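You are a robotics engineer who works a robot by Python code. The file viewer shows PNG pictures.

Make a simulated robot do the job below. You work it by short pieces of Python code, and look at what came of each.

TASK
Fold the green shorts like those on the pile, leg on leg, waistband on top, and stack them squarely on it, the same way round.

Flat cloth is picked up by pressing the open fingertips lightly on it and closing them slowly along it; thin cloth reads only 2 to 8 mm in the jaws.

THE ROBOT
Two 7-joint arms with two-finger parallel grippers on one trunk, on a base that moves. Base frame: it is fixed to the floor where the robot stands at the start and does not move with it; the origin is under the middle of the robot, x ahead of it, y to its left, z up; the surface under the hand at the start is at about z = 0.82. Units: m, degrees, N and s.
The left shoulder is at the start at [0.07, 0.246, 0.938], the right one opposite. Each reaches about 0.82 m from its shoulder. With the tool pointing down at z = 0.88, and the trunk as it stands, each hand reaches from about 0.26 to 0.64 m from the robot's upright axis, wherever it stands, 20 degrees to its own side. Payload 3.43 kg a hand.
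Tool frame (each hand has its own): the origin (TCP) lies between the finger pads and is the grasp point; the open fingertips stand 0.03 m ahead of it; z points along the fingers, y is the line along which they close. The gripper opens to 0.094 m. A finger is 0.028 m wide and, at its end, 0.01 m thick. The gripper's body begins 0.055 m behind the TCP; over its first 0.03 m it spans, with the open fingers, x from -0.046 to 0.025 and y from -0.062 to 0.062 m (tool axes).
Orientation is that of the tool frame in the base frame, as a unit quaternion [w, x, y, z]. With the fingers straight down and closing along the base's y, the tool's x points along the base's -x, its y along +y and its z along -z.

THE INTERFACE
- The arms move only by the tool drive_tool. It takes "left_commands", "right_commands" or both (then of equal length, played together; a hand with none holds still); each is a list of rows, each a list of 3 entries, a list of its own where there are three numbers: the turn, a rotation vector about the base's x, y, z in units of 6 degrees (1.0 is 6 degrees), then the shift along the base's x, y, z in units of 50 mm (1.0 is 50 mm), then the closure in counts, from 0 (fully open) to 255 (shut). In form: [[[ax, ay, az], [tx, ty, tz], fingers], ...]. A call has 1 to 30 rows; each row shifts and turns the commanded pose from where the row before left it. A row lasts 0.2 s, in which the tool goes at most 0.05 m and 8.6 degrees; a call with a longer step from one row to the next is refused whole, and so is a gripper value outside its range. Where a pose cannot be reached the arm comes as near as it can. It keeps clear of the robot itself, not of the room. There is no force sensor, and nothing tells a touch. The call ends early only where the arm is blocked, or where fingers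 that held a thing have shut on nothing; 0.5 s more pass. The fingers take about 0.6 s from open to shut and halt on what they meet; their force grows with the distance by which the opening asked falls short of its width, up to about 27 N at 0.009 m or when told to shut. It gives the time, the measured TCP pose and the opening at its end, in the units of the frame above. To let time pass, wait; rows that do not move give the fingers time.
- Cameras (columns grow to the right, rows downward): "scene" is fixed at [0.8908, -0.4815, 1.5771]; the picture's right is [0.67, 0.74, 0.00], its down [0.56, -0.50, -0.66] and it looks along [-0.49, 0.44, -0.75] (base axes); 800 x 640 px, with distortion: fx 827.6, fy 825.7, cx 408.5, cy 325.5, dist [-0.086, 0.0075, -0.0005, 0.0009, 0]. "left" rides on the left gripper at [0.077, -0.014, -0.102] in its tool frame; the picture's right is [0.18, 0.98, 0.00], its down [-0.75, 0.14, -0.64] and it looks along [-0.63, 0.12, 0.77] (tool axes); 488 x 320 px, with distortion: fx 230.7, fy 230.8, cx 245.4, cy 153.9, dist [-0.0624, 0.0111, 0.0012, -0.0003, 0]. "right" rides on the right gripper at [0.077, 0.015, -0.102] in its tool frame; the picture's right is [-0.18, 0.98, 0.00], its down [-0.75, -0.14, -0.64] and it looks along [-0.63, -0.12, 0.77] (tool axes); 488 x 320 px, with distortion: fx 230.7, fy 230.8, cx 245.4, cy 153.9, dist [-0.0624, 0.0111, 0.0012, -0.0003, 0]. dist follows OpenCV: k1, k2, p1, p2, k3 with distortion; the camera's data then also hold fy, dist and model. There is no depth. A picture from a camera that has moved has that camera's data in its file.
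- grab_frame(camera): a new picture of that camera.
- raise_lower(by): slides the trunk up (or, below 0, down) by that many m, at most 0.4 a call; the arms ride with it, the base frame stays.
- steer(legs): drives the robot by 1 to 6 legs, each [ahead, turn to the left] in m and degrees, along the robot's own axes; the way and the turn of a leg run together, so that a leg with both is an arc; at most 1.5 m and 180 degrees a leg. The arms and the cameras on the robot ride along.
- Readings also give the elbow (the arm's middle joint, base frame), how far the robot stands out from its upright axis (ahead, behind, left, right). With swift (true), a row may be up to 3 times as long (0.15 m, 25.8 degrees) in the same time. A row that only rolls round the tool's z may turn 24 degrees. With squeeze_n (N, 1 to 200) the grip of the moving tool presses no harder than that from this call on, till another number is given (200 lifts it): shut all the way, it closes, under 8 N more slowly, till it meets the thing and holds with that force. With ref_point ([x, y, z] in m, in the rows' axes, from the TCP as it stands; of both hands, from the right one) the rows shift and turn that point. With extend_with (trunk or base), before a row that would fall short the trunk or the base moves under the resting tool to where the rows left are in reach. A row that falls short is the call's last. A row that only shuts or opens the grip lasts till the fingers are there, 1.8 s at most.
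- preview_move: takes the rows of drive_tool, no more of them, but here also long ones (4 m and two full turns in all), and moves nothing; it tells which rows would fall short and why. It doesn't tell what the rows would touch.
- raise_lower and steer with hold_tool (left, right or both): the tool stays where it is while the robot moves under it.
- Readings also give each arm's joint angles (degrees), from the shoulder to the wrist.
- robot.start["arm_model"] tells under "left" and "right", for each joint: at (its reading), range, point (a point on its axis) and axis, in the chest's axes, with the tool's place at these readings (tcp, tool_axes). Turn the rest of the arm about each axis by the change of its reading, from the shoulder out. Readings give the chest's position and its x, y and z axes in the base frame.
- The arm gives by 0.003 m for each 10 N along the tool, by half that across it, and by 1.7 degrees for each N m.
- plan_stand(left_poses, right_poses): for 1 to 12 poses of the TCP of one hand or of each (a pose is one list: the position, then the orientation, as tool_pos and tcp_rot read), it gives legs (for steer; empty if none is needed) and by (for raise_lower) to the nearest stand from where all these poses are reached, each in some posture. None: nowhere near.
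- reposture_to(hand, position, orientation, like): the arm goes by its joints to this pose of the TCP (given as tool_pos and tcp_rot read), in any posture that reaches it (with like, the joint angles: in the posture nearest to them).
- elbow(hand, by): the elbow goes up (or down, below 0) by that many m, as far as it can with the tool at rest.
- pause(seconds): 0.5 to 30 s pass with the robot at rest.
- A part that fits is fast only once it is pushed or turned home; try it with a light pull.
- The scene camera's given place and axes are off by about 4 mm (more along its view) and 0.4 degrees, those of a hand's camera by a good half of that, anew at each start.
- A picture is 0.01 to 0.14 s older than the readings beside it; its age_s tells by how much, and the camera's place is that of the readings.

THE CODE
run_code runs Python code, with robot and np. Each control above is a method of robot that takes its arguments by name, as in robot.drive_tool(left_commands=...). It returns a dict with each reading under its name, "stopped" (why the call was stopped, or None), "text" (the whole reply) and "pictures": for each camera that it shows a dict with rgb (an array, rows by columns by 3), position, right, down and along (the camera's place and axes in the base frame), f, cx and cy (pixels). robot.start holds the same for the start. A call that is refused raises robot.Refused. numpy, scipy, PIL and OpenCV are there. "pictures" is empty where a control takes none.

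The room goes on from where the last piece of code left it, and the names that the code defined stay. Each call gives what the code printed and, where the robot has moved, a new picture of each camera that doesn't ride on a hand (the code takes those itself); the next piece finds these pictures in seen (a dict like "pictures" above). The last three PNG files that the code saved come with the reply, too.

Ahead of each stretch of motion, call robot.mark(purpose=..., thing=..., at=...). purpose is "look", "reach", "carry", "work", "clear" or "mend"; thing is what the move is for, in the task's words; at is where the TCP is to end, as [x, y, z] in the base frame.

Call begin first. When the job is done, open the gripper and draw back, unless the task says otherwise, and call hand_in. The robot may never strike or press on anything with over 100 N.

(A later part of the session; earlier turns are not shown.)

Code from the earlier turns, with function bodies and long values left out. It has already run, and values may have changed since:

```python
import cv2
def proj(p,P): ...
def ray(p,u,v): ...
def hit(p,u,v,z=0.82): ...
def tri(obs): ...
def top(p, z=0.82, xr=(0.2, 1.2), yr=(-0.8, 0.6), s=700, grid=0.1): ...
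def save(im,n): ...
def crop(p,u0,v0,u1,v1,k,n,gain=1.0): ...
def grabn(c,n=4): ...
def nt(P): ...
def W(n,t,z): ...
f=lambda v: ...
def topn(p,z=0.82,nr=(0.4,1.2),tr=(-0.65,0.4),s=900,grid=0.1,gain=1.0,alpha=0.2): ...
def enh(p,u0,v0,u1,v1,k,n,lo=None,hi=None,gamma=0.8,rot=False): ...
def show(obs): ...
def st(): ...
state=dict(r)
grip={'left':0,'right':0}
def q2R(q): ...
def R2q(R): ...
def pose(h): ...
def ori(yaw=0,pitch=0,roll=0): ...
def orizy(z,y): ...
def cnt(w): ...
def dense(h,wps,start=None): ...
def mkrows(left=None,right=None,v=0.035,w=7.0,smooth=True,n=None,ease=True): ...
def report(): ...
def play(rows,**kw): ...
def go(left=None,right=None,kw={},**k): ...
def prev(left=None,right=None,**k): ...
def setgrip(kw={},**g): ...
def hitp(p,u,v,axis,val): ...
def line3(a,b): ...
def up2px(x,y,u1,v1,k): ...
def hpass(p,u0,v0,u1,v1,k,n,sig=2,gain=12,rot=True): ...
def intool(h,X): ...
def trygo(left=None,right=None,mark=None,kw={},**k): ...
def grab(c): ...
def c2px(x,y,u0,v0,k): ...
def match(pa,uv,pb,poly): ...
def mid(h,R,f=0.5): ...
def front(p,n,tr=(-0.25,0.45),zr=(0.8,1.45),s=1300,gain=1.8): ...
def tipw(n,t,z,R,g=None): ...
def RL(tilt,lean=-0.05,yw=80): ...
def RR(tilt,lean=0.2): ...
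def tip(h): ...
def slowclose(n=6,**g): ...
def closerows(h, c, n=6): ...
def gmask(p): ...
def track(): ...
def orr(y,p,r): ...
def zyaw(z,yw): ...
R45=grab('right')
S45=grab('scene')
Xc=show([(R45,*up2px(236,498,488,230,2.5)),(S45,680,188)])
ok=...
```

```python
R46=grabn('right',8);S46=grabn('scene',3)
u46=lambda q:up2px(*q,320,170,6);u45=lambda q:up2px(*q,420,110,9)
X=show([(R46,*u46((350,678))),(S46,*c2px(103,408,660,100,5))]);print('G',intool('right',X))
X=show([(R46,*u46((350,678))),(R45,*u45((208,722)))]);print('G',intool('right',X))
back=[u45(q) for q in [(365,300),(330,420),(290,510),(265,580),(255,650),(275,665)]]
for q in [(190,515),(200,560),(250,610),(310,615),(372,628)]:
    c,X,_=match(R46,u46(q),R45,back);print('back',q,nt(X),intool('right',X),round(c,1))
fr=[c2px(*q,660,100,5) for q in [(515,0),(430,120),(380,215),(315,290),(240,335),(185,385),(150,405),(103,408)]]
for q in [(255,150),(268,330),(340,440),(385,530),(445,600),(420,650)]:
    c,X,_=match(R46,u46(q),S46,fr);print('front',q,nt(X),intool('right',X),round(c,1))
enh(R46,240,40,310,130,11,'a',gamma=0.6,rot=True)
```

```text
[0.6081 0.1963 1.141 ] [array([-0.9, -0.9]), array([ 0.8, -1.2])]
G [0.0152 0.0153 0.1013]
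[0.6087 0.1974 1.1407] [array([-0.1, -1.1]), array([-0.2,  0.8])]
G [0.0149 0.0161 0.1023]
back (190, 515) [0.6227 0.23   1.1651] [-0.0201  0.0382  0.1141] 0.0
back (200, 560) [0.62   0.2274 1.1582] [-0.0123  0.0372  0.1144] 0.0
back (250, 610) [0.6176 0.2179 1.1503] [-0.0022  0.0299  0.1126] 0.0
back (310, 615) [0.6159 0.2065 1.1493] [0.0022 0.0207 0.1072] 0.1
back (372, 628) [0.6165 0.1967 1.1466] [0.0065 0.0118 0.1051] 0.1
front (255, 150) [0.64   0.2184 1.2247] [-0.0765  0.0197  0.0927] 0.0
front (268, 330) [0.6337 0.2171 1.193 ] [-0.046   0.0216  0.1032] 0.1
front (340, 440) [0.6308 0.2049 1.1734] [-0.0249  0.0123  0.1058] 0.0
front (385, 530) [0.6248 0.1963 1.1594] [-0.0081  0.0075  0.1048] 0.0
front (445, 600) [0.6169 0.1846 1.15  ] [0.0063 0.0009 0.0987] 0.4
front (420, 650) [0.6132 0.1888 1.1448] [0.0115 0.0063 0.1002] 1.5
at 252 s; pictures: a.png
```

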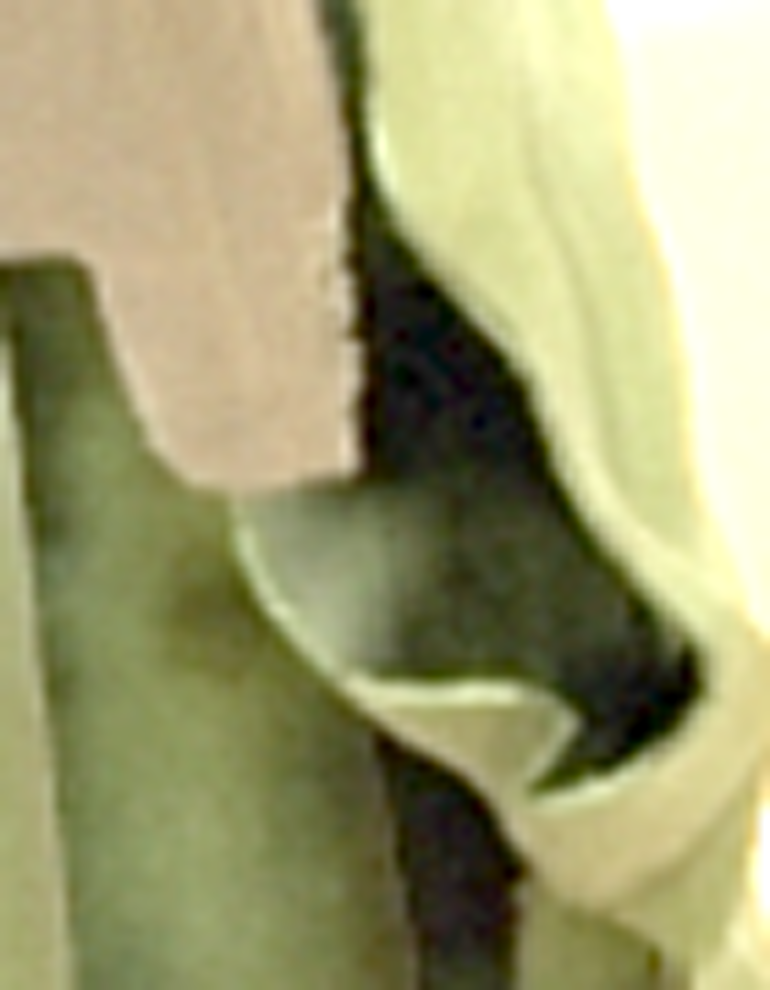

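```python
import time
report()
pr=grab('right'); ps=grab('scene'); pl=grab('left')
from PIL import Image
Image.fromarray(np.rot90(pr['rgb'],2)).resize((976,640)).save('r.png')
Image.fromarray(ps['rgb']).save('s.png')
Image.fromarray(pl['rgb']).resize((976,640)).save('l.png')
```

```text
left [0.6846 0.2723 1.4839] z [-0.16  0.94 -0.31] y [-0.99 -0.17 -0.  ] w 0.0065 j [152.0, -16.7, 3.8, 44.5, 43.0, 162.7, -171.0] el [0.41 0.18 1.43]
right [0.5448 0.1451 1.205 ] z [ 0.76  0.41 -0.5 ] y [-0.47  0.88 -0.  ] w 0.0439 j [133.2, 10.2, 85.9, 125.3, -91.0, -84.0, 125.9] el [ 0.47 -0.25  1.39]
t 252.1 chest [0.1862 0.0219 1.1972] stopped None
at 252 s; pictures: r.png, s.png, l.png
```

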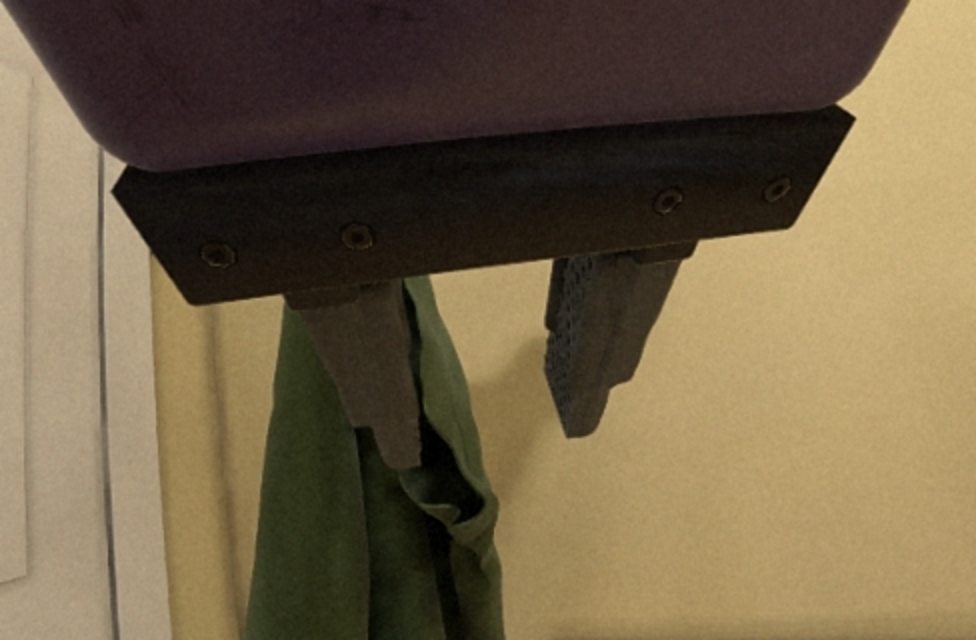

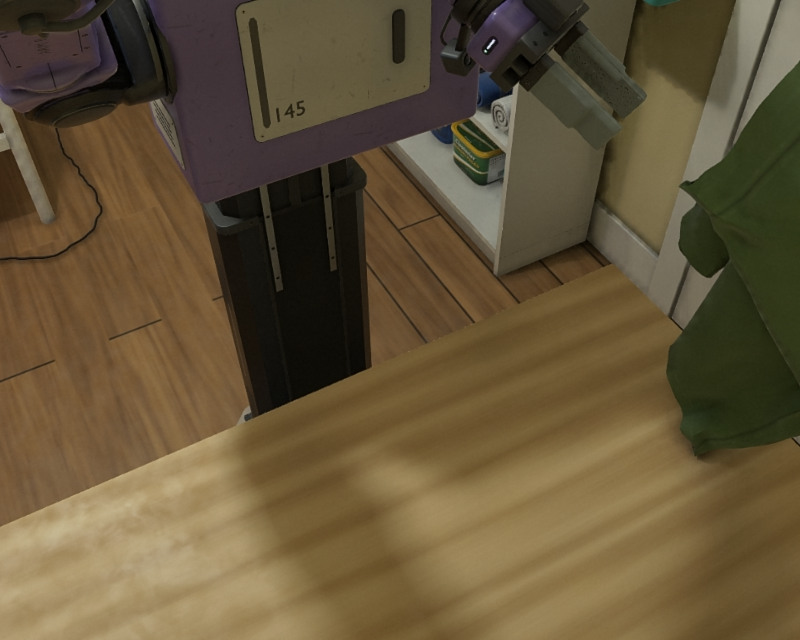

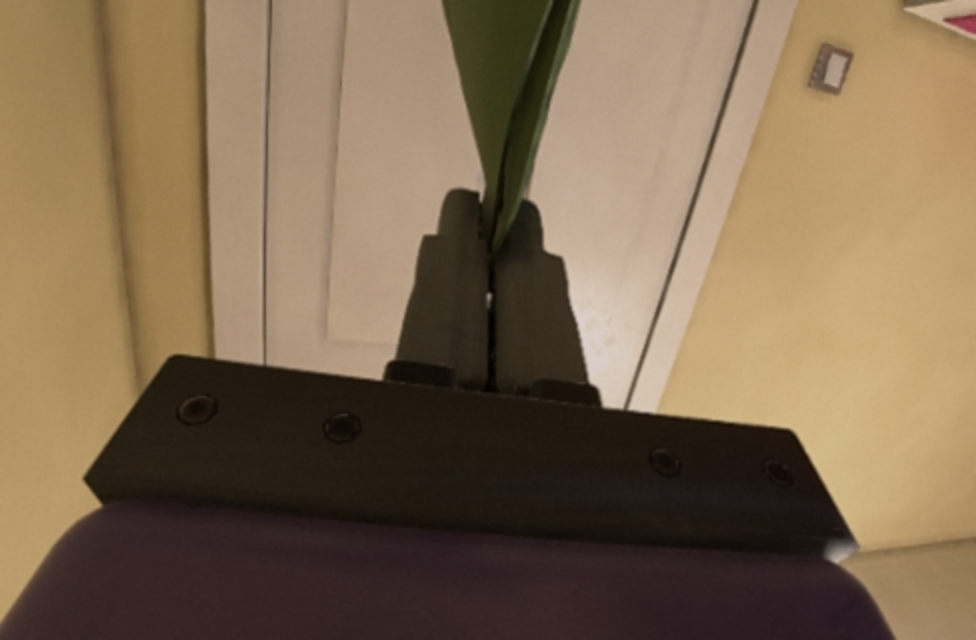

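```python
pr=grabn('right',6); ps=grabn('scene',4)
enh(pr,200,20,340,200,6,'r.png',rot=True,gamma=0.65)
enh(ps,620,60,800,320,4,'s.png',gamma=0.8)
A=W(0.622,0.229,1.162);GR=W(0.608,0.197,1.141)
for X in (A,GR):
    uv=proj(pr,X);print(intool('right',X),uv,((340-uv[0])*6,(200-uv[1])*6), (proj(ps,X)-[620,60])*4)
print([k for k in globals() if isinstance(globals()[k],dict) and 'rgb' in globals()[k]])
```

```text
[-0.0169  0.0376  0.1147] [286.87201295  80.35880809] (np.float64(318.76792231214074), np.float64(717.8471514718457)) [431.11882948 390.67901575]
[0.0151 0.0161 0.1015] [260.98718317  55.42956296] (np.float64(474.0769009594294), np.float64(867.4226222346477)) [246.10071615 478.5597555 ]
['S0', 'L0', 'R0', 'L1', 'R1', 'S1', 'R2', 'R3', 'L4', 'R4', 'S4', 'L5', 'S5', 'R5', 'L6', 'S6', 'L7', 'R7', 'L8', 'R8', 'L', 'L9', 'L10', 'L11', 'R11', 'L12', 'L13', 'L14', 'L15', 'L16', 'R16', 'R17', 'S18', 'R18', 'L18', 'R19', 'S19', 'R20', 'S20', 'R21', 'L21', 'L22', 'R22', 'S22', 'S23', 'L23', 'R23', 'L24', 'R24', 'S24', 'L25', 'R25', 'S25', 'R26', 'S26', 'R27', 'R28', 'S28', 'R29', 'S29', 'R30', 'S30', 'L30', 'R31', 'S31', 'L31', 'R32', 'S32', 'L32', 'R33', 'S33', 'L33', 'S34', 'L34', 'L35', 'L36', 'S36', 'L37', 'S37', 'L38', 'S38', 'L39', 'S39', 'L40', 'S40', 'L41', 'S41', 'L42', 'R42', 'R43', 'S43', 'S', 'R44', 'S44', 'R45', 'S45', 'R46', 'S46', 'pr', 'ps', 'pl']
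at 252 s; pictures: r.png.png, s.png.png
```

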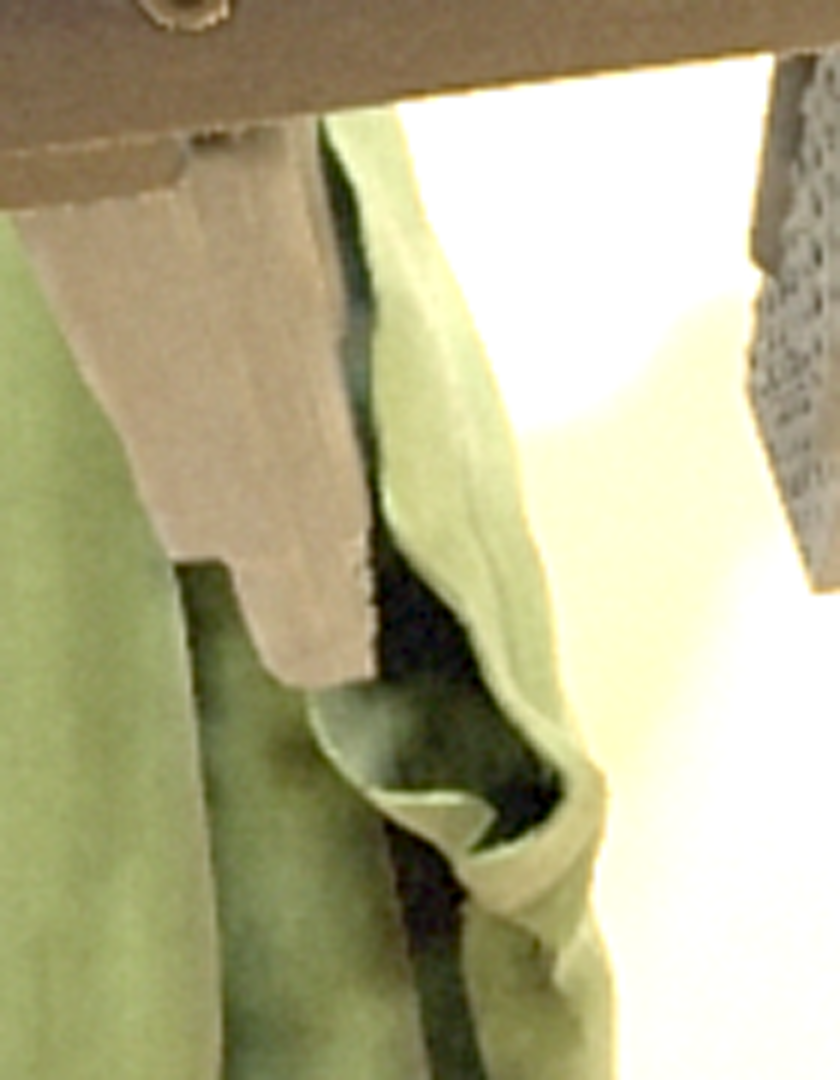

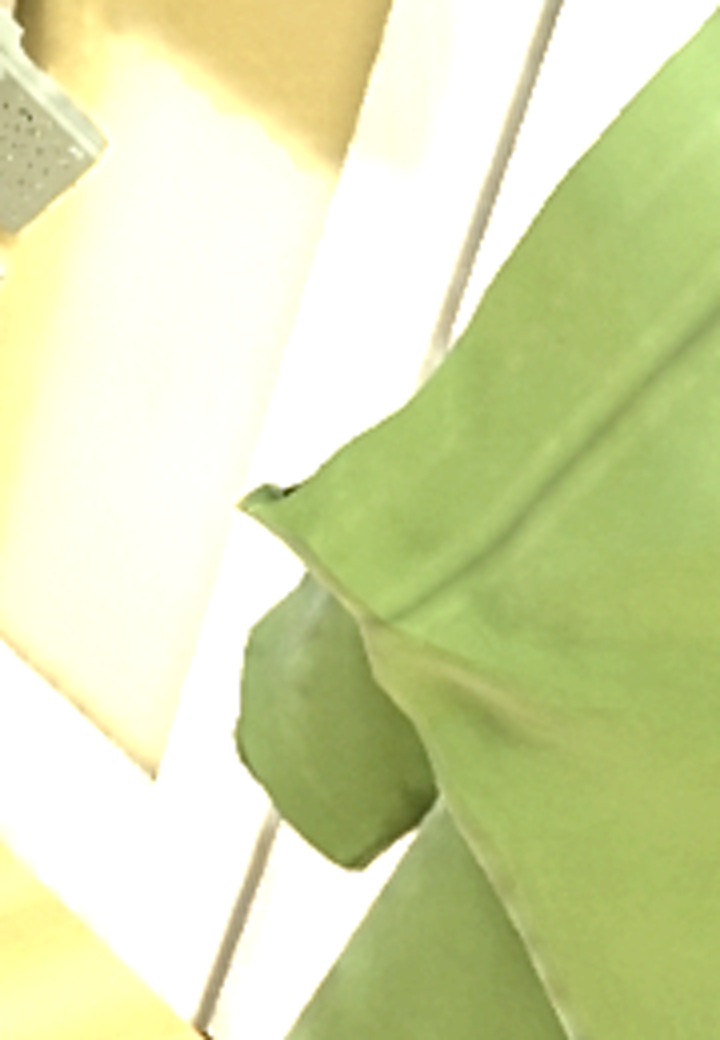

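```python
p0,R0_=pose('right')
bw=[p0+R0_.apply(x) for x in [(-0.020,0.038,0.114),(-0.012,0.037,0.114),(-0.002,0.030,0.113),(0.002,0.021,0.107)]]
fw=[p0+R0_.apply(x) for x in [(-0.046,0.022,0.103),(-0.025,0.012,0.106),(-0.008,0.0075,0.105)]]
for R in (orr(20,70,-20),orr(15,72,-20),orr(24,68,-22)):
    print('---');
    for X in bw+fw+[GR]: print(np.round(R.inv().apply(X-A),4))
    print(prev(None,[tipw(*nt(A-0.018*R.as_matrix()[:,2]),R,cnt(0.022)),tipw(*nt(A+0.03*R.as_matrix()[:,2]),R,cnt(0.022))]))
# waistband width direction along the old crease
X=show([(pr,*up2px(603,790,340,200,6)),(ps,*c2px(378,625,620,60,4))])
X2=show([(pr,*up2px(468,868,340,200,6)),(ps,*c2px(241,506,620,60,4))])
print(nt(X)-nt(X2))
```

```text
---
[-0.0032 -0.0006 -0.0002]
[ 0.0047  0.0006 -0.0014]
[ 0.0161 -0.0035 -0.0032]
[ 0.0218 -0.012  -0.0085]
[-0.0245 -0.0247 -0.0044]
[-0.0013 -0.028  -0.0037]
[ 0.016  -0.0279 -0.007 ]
[ 0.0349 -0.0142 -0.0155]
6 every row is in reach
None
---
[-0.0032 -0.0005 -0.0001]
[ 0.0047  0.0003 -0.0015]
[ 0.016  -0.0043 -0.0029]
[ 0.0214 -0.0134 -0.0075]
[-0.0252 -0.0242 -0.0021]
[-0.0021 -0.0282 -0.0012]
[ 0.0151 -0.0288 -0.0045]
[ 0.0344 -0.0165 -0.0142]
6 every row is in reach
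None
---
[-0.0031 -0.0008 -0.0002]
[ 0.0047  0.001  -0.0013]
[ 0.0163 -0.0023 -0.0032]
[ 0.0225 -0.0101 -0.0091]
[-0.023  -0.0257 -0.0064]
[ 0.0004 -0.0277 -0.0057]
[ 0.0177 -0.0263 -0.0088]
[ 0.0358 -0.0109 -0.0161]
6 every row is in reach
None
[0.6538 0.1934 1.1389] [array([-1. , -0.9]), array([ 1.1, -1.5])]
[0.6096 0.1966 1.1382] [array([-2.2, -2.1]), array([ 1.7, -2.7])]
[ 0.0442 -0.0032  0.0007]
at 252 s; pictures: scene
```

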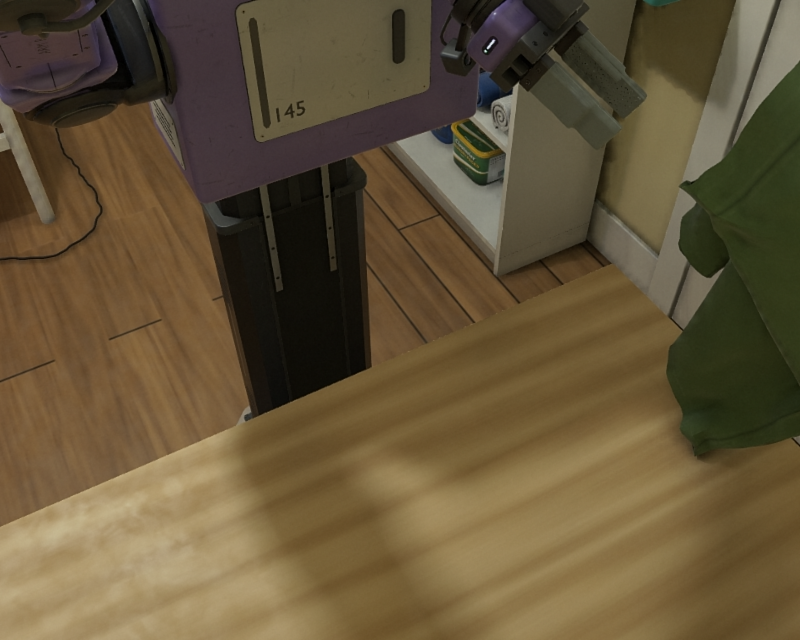

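```python
RA=orr(15,74,-20);zA=RA.as_matrix()[:,2]
w1=tipw(*nt(A-0.05*zA),mid('right',RA,0.7),cnt(0.024)); w2=tipw(*nt(A-0.02*zA),RA,cnt(0.021))
trygo(None,[w1,w2],('reach','right waist corner of the green shorts',A),v=0.025,w=6)
R47=grabn('right',6);S47=grabn('scene',4)
enh(R47,170,20,330,190,6,'r',rot=True,gamma=0.65)
enh(S47,600,60,800,320,4,'s',gamma=0.8)
for X in (A,GR):
    uv=proj(R47,X);print(intool('right',X),uv,((330-uv[0])*6,(190-uv[1])*6))
```

```text
left [0.6846 0.2721 1.484 ] z [-0.16  0.94 -0.31] y [-0.99 -0.17 -0.  ] w 0.0065 j [152.0, -16.7, 3.9, 44.7, 43.0, 162.7, -170.9] el [0.41 0.18 1.43]
right [0.5757 0.2164 1.1761] z [ 0.93  0.25 -0.28] y [-0.33  0.89 -0.32] w 0.0219 j [135.9, -15.0, 76.9, 107.0, -95.5, -97.1, 130.4] el [ 0.45 -0.12  1.39]
t 253.8 chest [0.1863 0.0217 1.1976] stopped None
[0.0002 0.0003 0.05  ] [245.24877211 101.68422104] (np.float64(508.5073673374229), np.float64(529.8946737885224))
[ 0.0341 -0.0165  0.0349] [207.00170207  67.49095709] (np.float64(737.989787574621), np.float64(735.0542574597047))
at 255 s; pictures: scene, r.png, s.png
```

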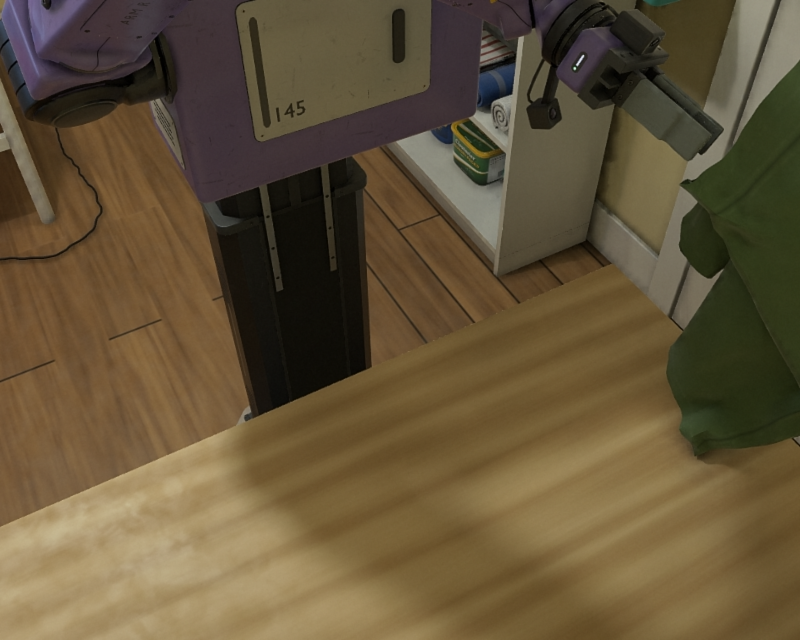

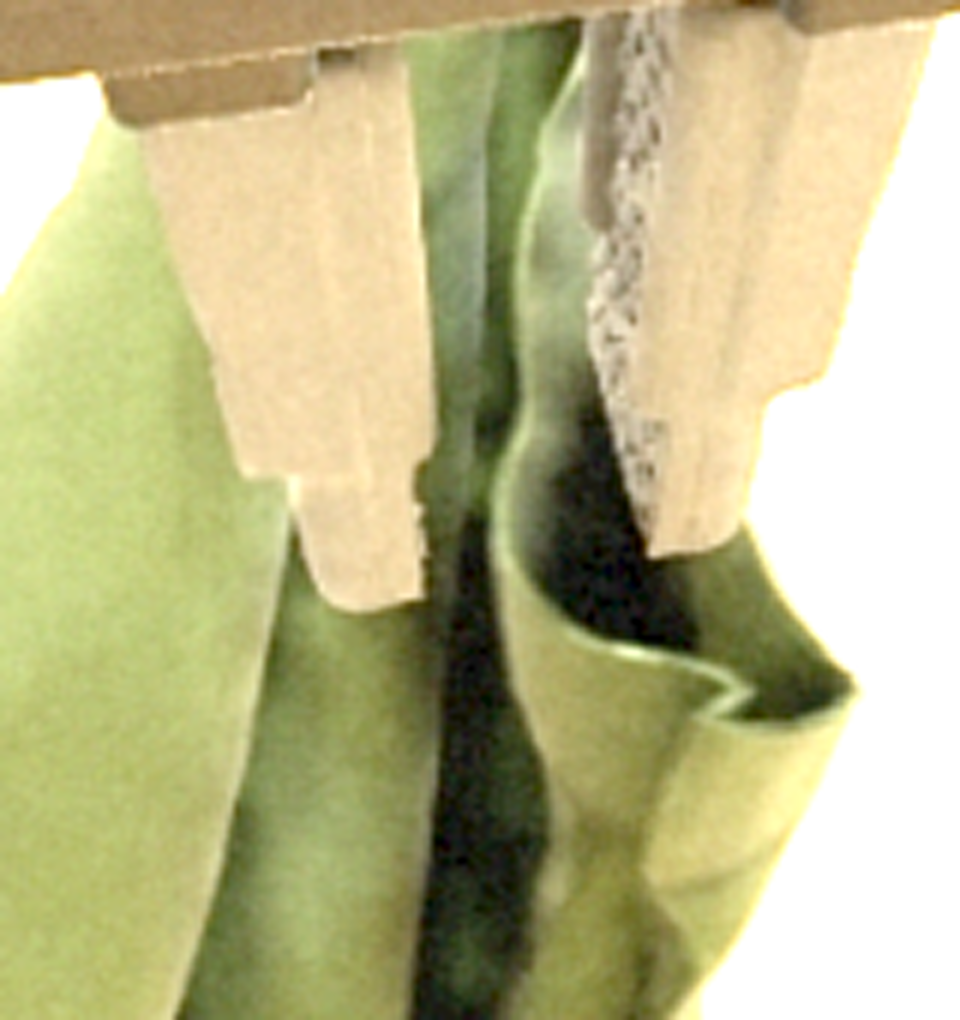

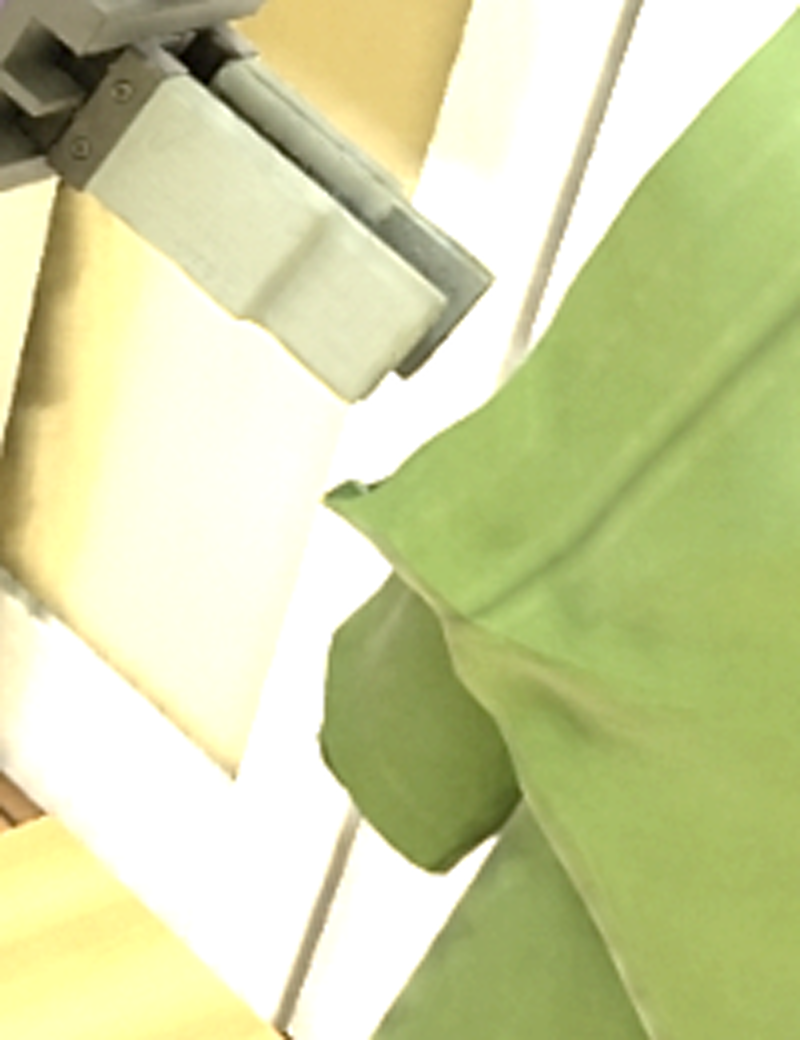

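```python
im=enh(R47,170,20,330,190,6,None,rot=True,gamma=0.65)
p,R=pose('right')
def px(X): uv=proj(R47,X);return (int((330-uv[0]-.5)*6),int((190-uv[1]-.5)*6))
for zz,col in ((0.03,(0,0,255)),(0.048,(255,0,0))):
  for s in (1,-1):
    q=[p+R.apply((x,s*y,zz)) for x,y in ((-.014,.011),(.014,.011),(.014,.021),(-.014,.021))]
    cv2.polylines(im,[np.array([px(X) for X in q])],True,col,1)
for X in bw+fw: cv2.circle(im,px(X),4,(255,0,255),-1)
save(im,'r')
enh(R47,180,0,300,120,8,'r2',rot=True,gamma=0.9,hi=110)
print(show([(R47,*up2px(697,713,330,190,6)),(pr,*up2px(468,853,340,200,6))]))
print(show([(R47,*up2px(755,692,330,190,6)),(pr,*up2px(498,815,340,200,6))]))
```

```text
[0.6135 0.2011 1.1419] [array([-1.2, -1.6]), array([1.1, 0.9])]
[0.64322598 0.05568129 1.14189582]
[0.6171 0.1964 1.1457] [array([-0.3, -0.4]), array([0.3, 0.2])]
[0.64562854 0.05034218 1.14568581]
at 255 s; pictures: r.png, r2.png
```

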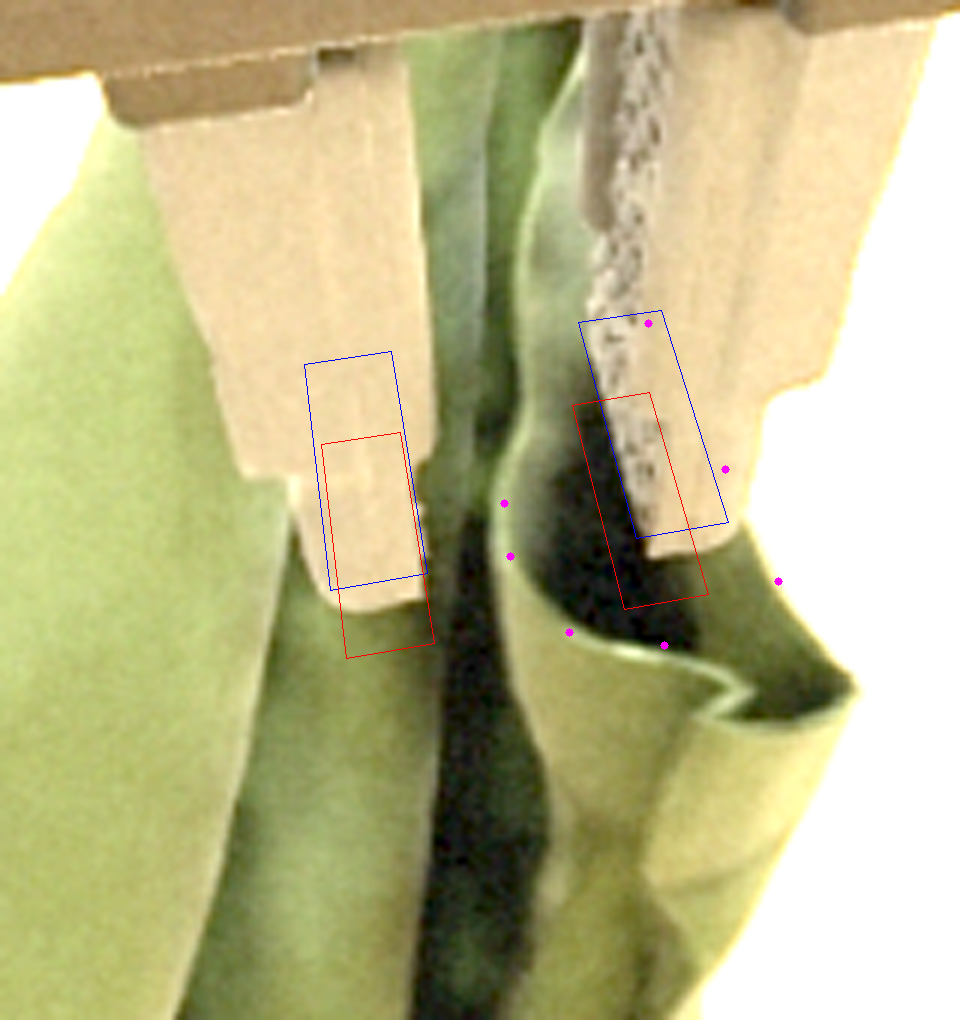

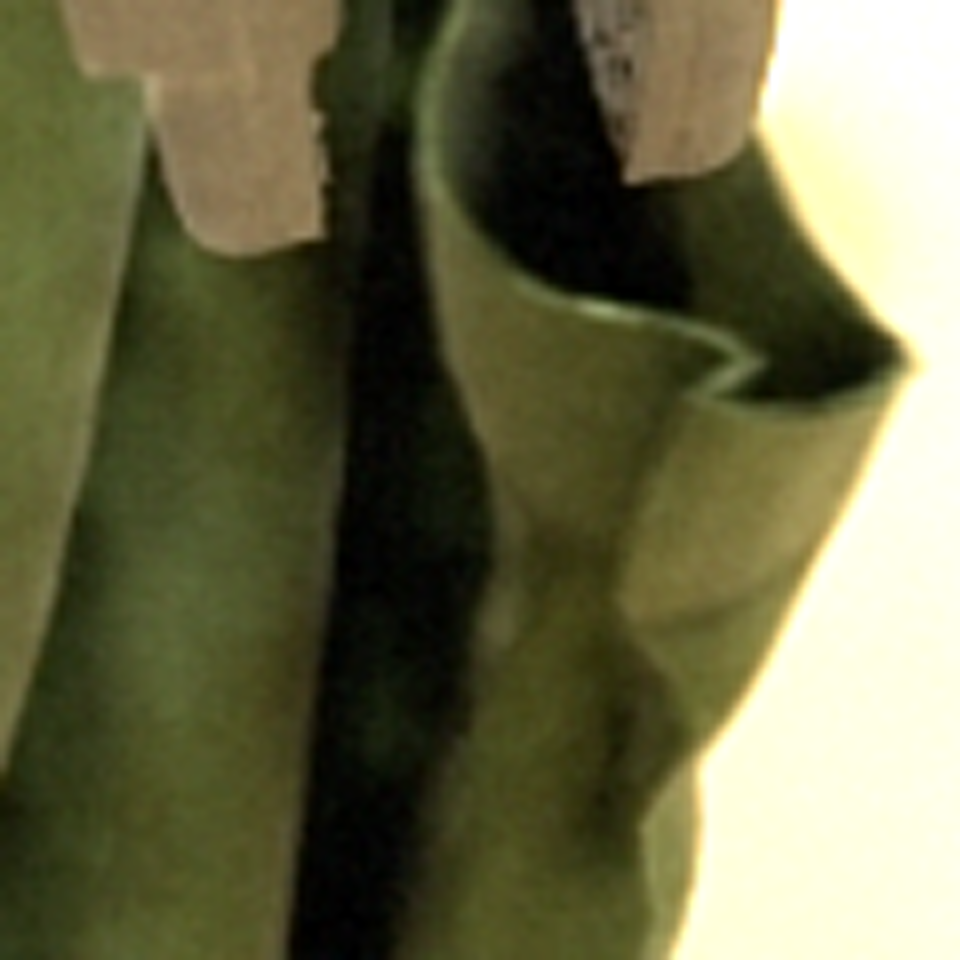

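```python
yA=RA.as_matrix()[:,1]
w1=tipw(*nt(A-0.005*zA+0.003*yA),RA,grip['right']); w2=tipw(*nt(A+0.028*zA+0.003*yA),RA,grip['right'])
trygo(None,[w1,w2],('reach','right waist corner of the green shorts',A),v=0.015,w=6)
R48=grabn('right',6);S48=grabn('scene',4)
enh(R48,170,20,330,190,6,'r',rot=True,gamma=0.65)
enh(S48,600,60,800,320,4,'s',gamma=0.8)
```

```text
left [0.6848 0.2725 1.4839] z [-0.16  0.94 -0.31] y [-0.99 -0.17 -0.  ] w 0.0065 j [152.0, -16.7, 3.9, 44.6, 43.0, 162.7, -170.9] el [0.41 0.18 1.43]
right [0.6194 0.2316 1.1613] z [ 0.93  0.25 -0.28] y [-0.33  0.88 -0.33] w 0.0219 j [127.7, -15.8, 73.9, 99.6, -103.6, -94.1, 124.6] el [ 0.47 -0.12  1.36]
t 256.4 chest [0.1863 0.022  1.1974] stopped None
at 256 s; pictures: scene, r.png, s.png
```

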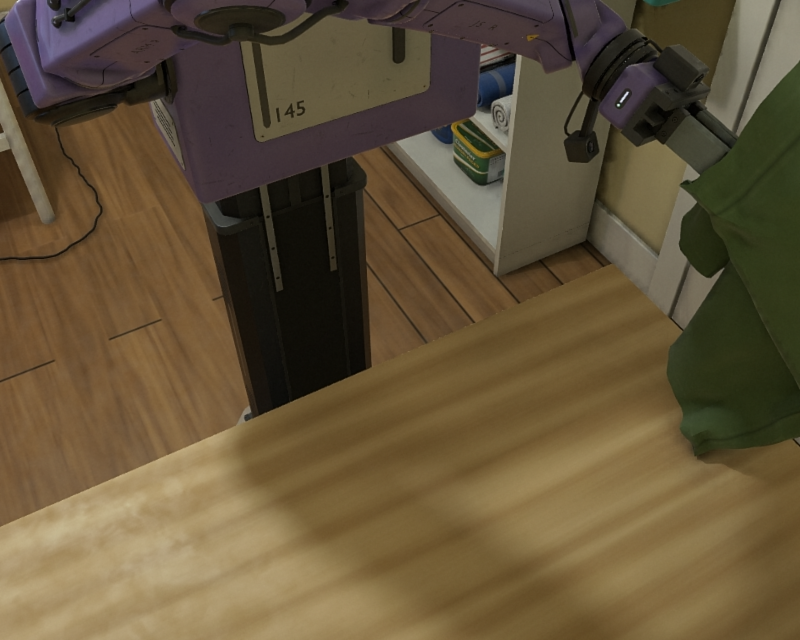

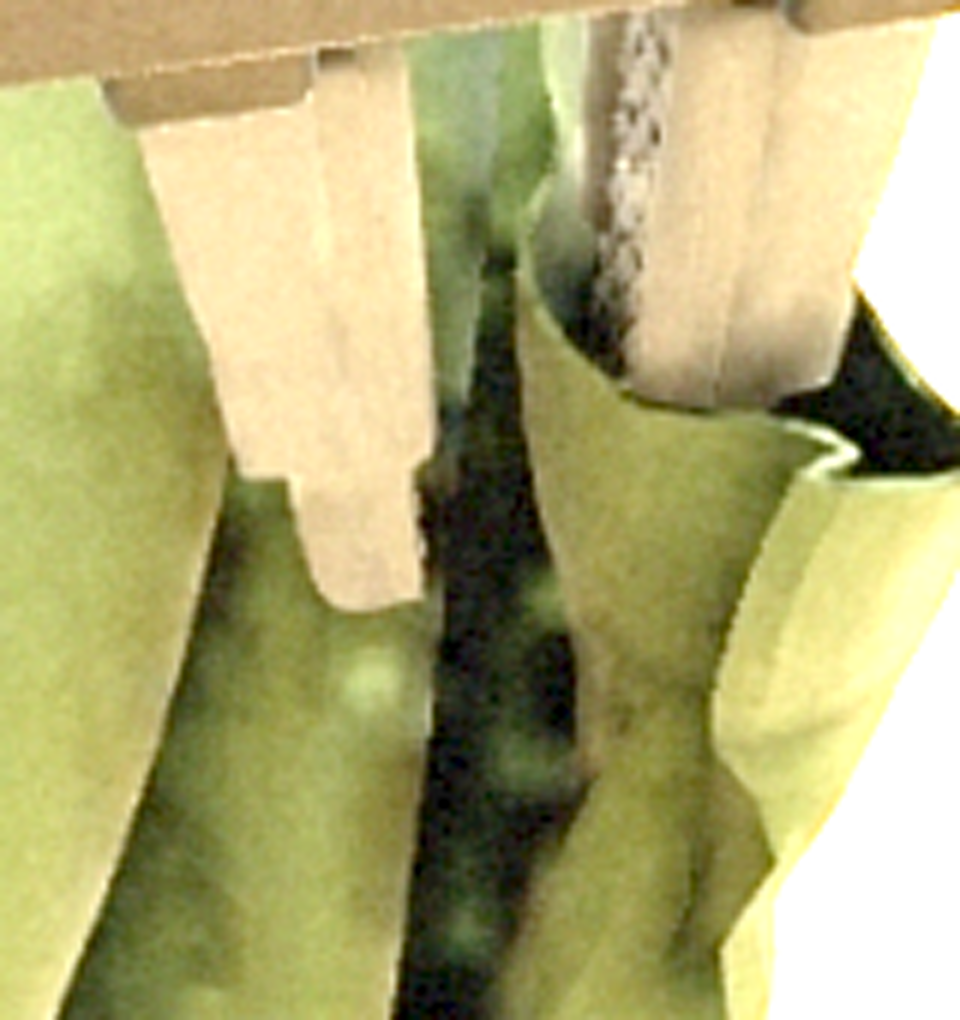

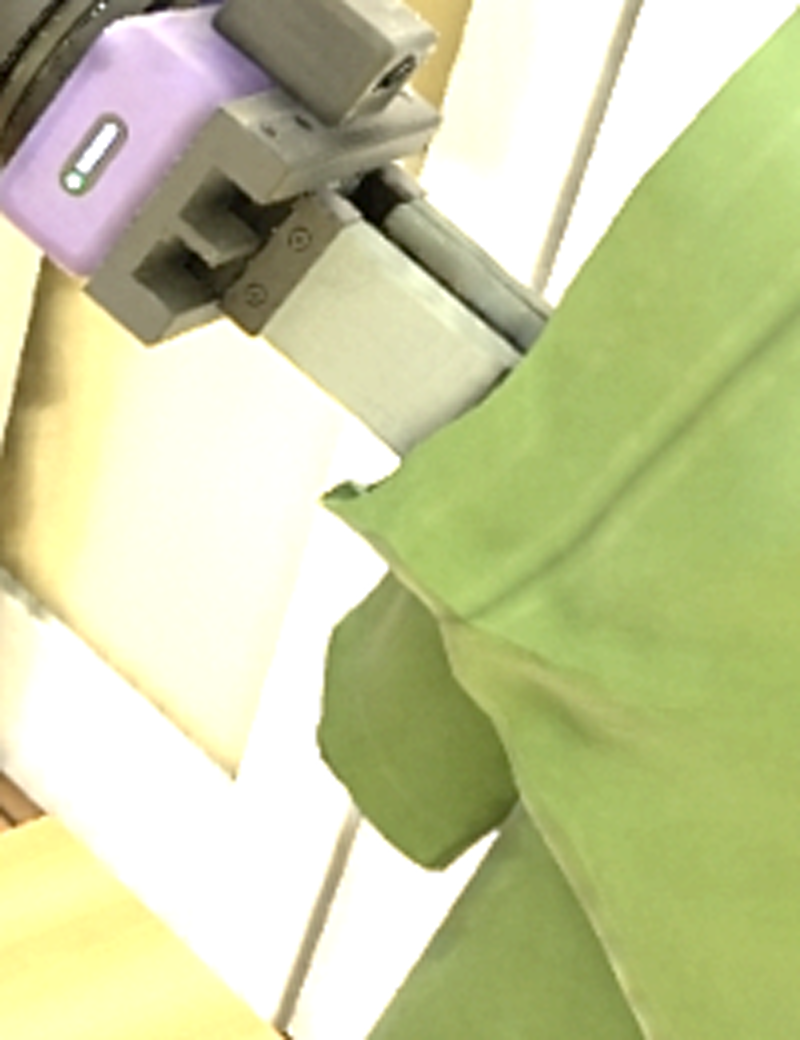

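```python
robot.mark(purpose='reach',thing='right waist corner of the green shorts',at=[float(x) for x in pose('right')[0]])
play({'right':closerows('right',255,3)})
R49=grabn('right',6);S49=grabn('scene',4)
enh(R49,170,20,330,190,6,'r',rot=True,gamma=0.65)
enh(S49,600,60,800,320,4,'s',gamma=0.8)
print(nt(tip('left')),nt(tip('right')),np.linalg.norm(pose('left')[0]-pose('right')[0]))
```

```text
left [0.6847 0.2724 1.4839] z [-0.16  0.94 -0.31] y [-0.99 -0.17 -0.  ] w 0.0065 j [152.0, -16.7, 3.9, 44.6, 43.0, 162.7, -170.9] el [0.41 0.18 1.43]
right [0.6189 0.2309 1.1613] z [ 0.93  0.25 -0.28] y [-0.34  0.88 -0.33] w 0.0063 j [127.8, -15.7, 73.9, 99.8, -103.5, -94.1, 124.7] el [ 0.47 -0.12  1.36]
t 258.0 chest [0.1862 0.022  1.1974] stopped None
[0.6799 0.3005 1.4745] [0.6467 0.2385 1.153 ] 0.3318405791942872
at 258 s; pictures: scene, r.png, s.png
```

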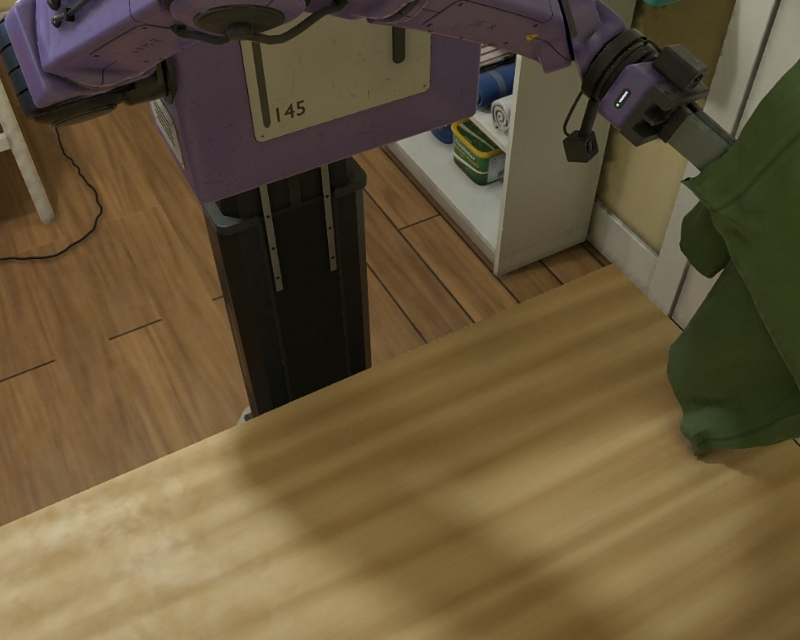

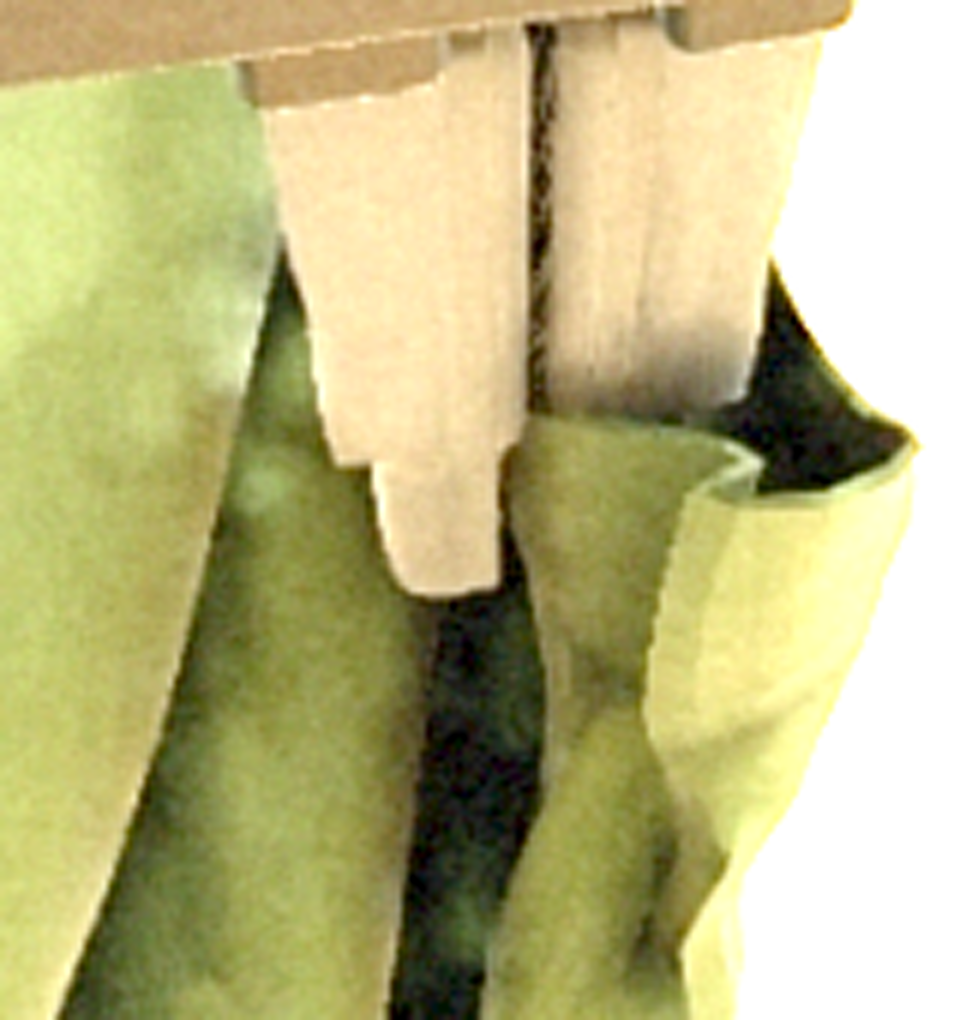

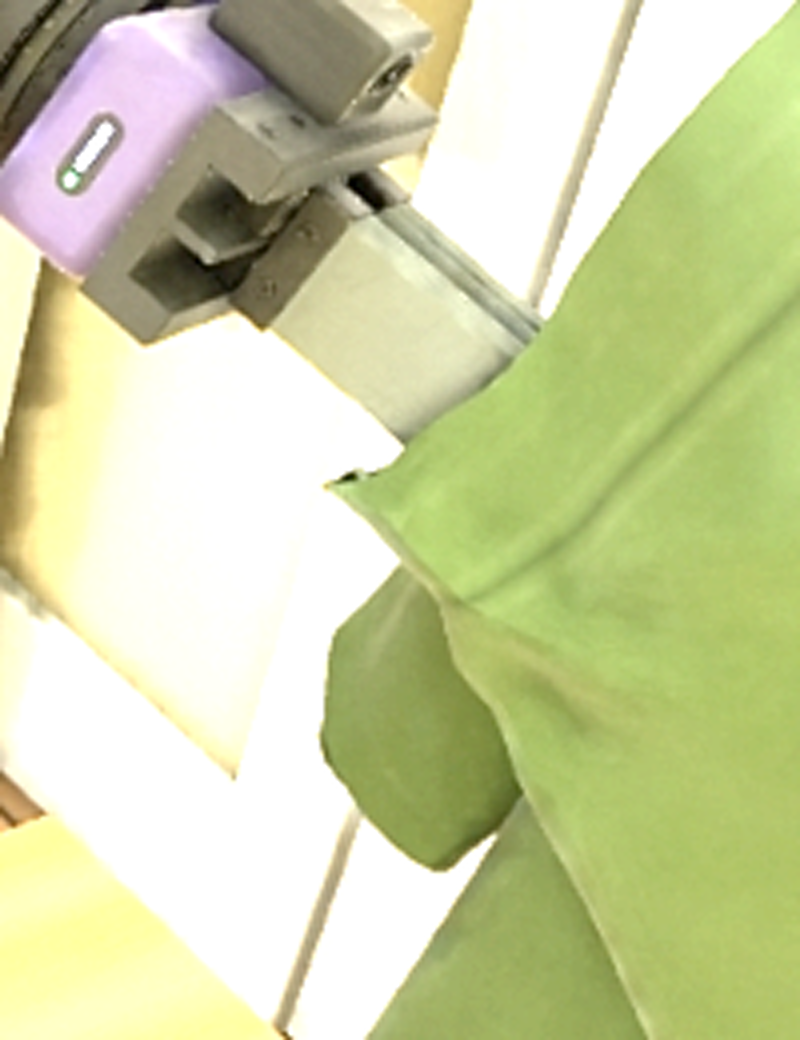

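```python
def RR2(tilt,lean=0.15,yw=0):
    a=np.radians(tilt);b=np.radians(yw);return orizy((np.sin(a),lean,-np.cos(a)),(np.sin(b)*np.cos(a),-np.cos(b),np.sin(b)*np.sin(a)))
RLf=RL(25,-0.1,85);RRf=RR2(25,0.1)
LW=[];RW=[]
RL0=pose('left')[1]
Rs=[orr(12,64,-55),orr(8,52,-95),orr(5,38,-138),RRf]
for f,phi,Rr,d in zip((0.25,0.5,0.75,1.0),(30,50,70,90),Rs,(0.325,0.325,0.328,0.335)):
    pl_=np.array([0.685,0.272,1.484])*(1-f)+np.array([0.64,0.272,1.39])*f
    dn=-0.066*(1-f)
    rr=np.sqrt(d*d-dn*dn)
    pr_=pl_+np.array([dn,-rr*np.sin(np.radians(phi)),-rr*np.cos(np.radians(phi))])
    LW.append((W(*pl_),mid('left',RLf,f),255));RW.append((W(*pr_),Rr,255))
    print(np.round(pl_,3),np.round(pr_,3),np.round(nt(Rr.as_matrix()[:,2]),2),np.round(nt(Rr.as_matrix()[:,1]),2))
prev(LW,RW)
```

```text
[0.674 0.272 1.46 ] [0.624 0.111 1.182] [ 0.88  0.19 -0.44] [-0.47  0.49 -0.74]
[0.663 0.272 1.437] [0.63  0.024 1.229] [ 0.78  0.11 -0.62] [-0.6  -0.17 -0.78]
[0.651 0.272 1.414] [ 0.635 -0.036  1.301] [ 0.61  0.05 -0.79] [-0.46 -0.79 -0.41]
[0.64  0.272 1.39 ] [ 0.64  -0.063  1.39 ] [ 0.42  0.1  -0.9 ] [ 0.04 -1.   -0.09]
24 every row is in reach
at 258 s; pictures: scene
```

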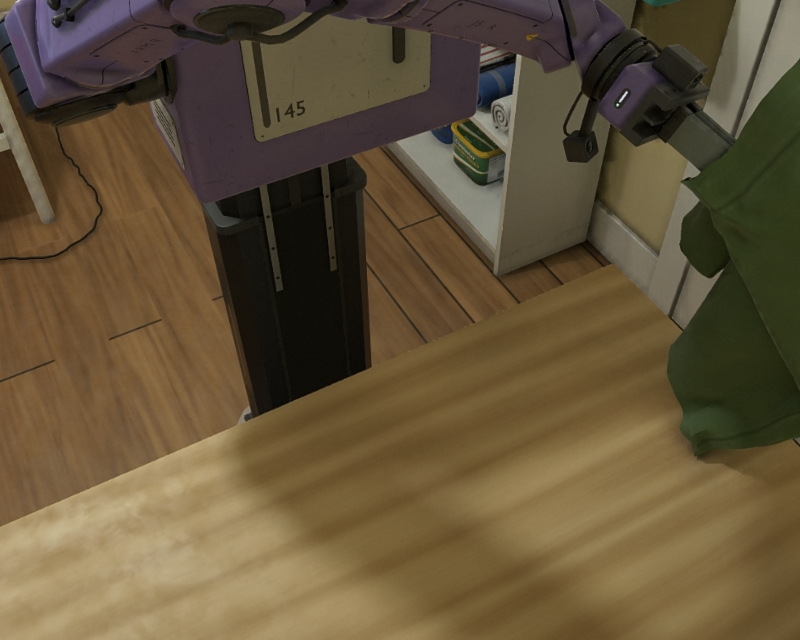

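```python
trygo(LW,RW,('work','green shorts: spread them by the waist corners',RW[-1][0]))
time.sleep(1.0)
R50=grabn('right',4);S50=grabn('scene',4);L50=grabn('left',4)
enh(R50,0,0,488,320,2,'r',gamma=0.7)
enh(L50,0,0,488,320,2,'l',gamma=0.7)
```

```text
left [0.6395 0.27   1.3912] z [ 0.42 -0.1  -0.9 ] y [-0.9   0.08 -0.43] w 0.0064 j [148.5, 52.2, 79.3, 92.4, 70.9, 126.6, -97.6] el [0.37 0.48 1.36]
right [ 0.6397 -0.0619  1.3907] z [ 0.42  0.1  -0.9 ] y [ 0.05 -0.99 -0.09] w 0.0063 j [136.6, 29.8, 94.8, 86.5, -24.1, -126.3, -75.0] el [ 0.44 -0.34  1.39]
t 263.5 chest [0.1862 0.0216 1.1974] stopped None
at 265 s; pictures: scene, r.png, l.png
```

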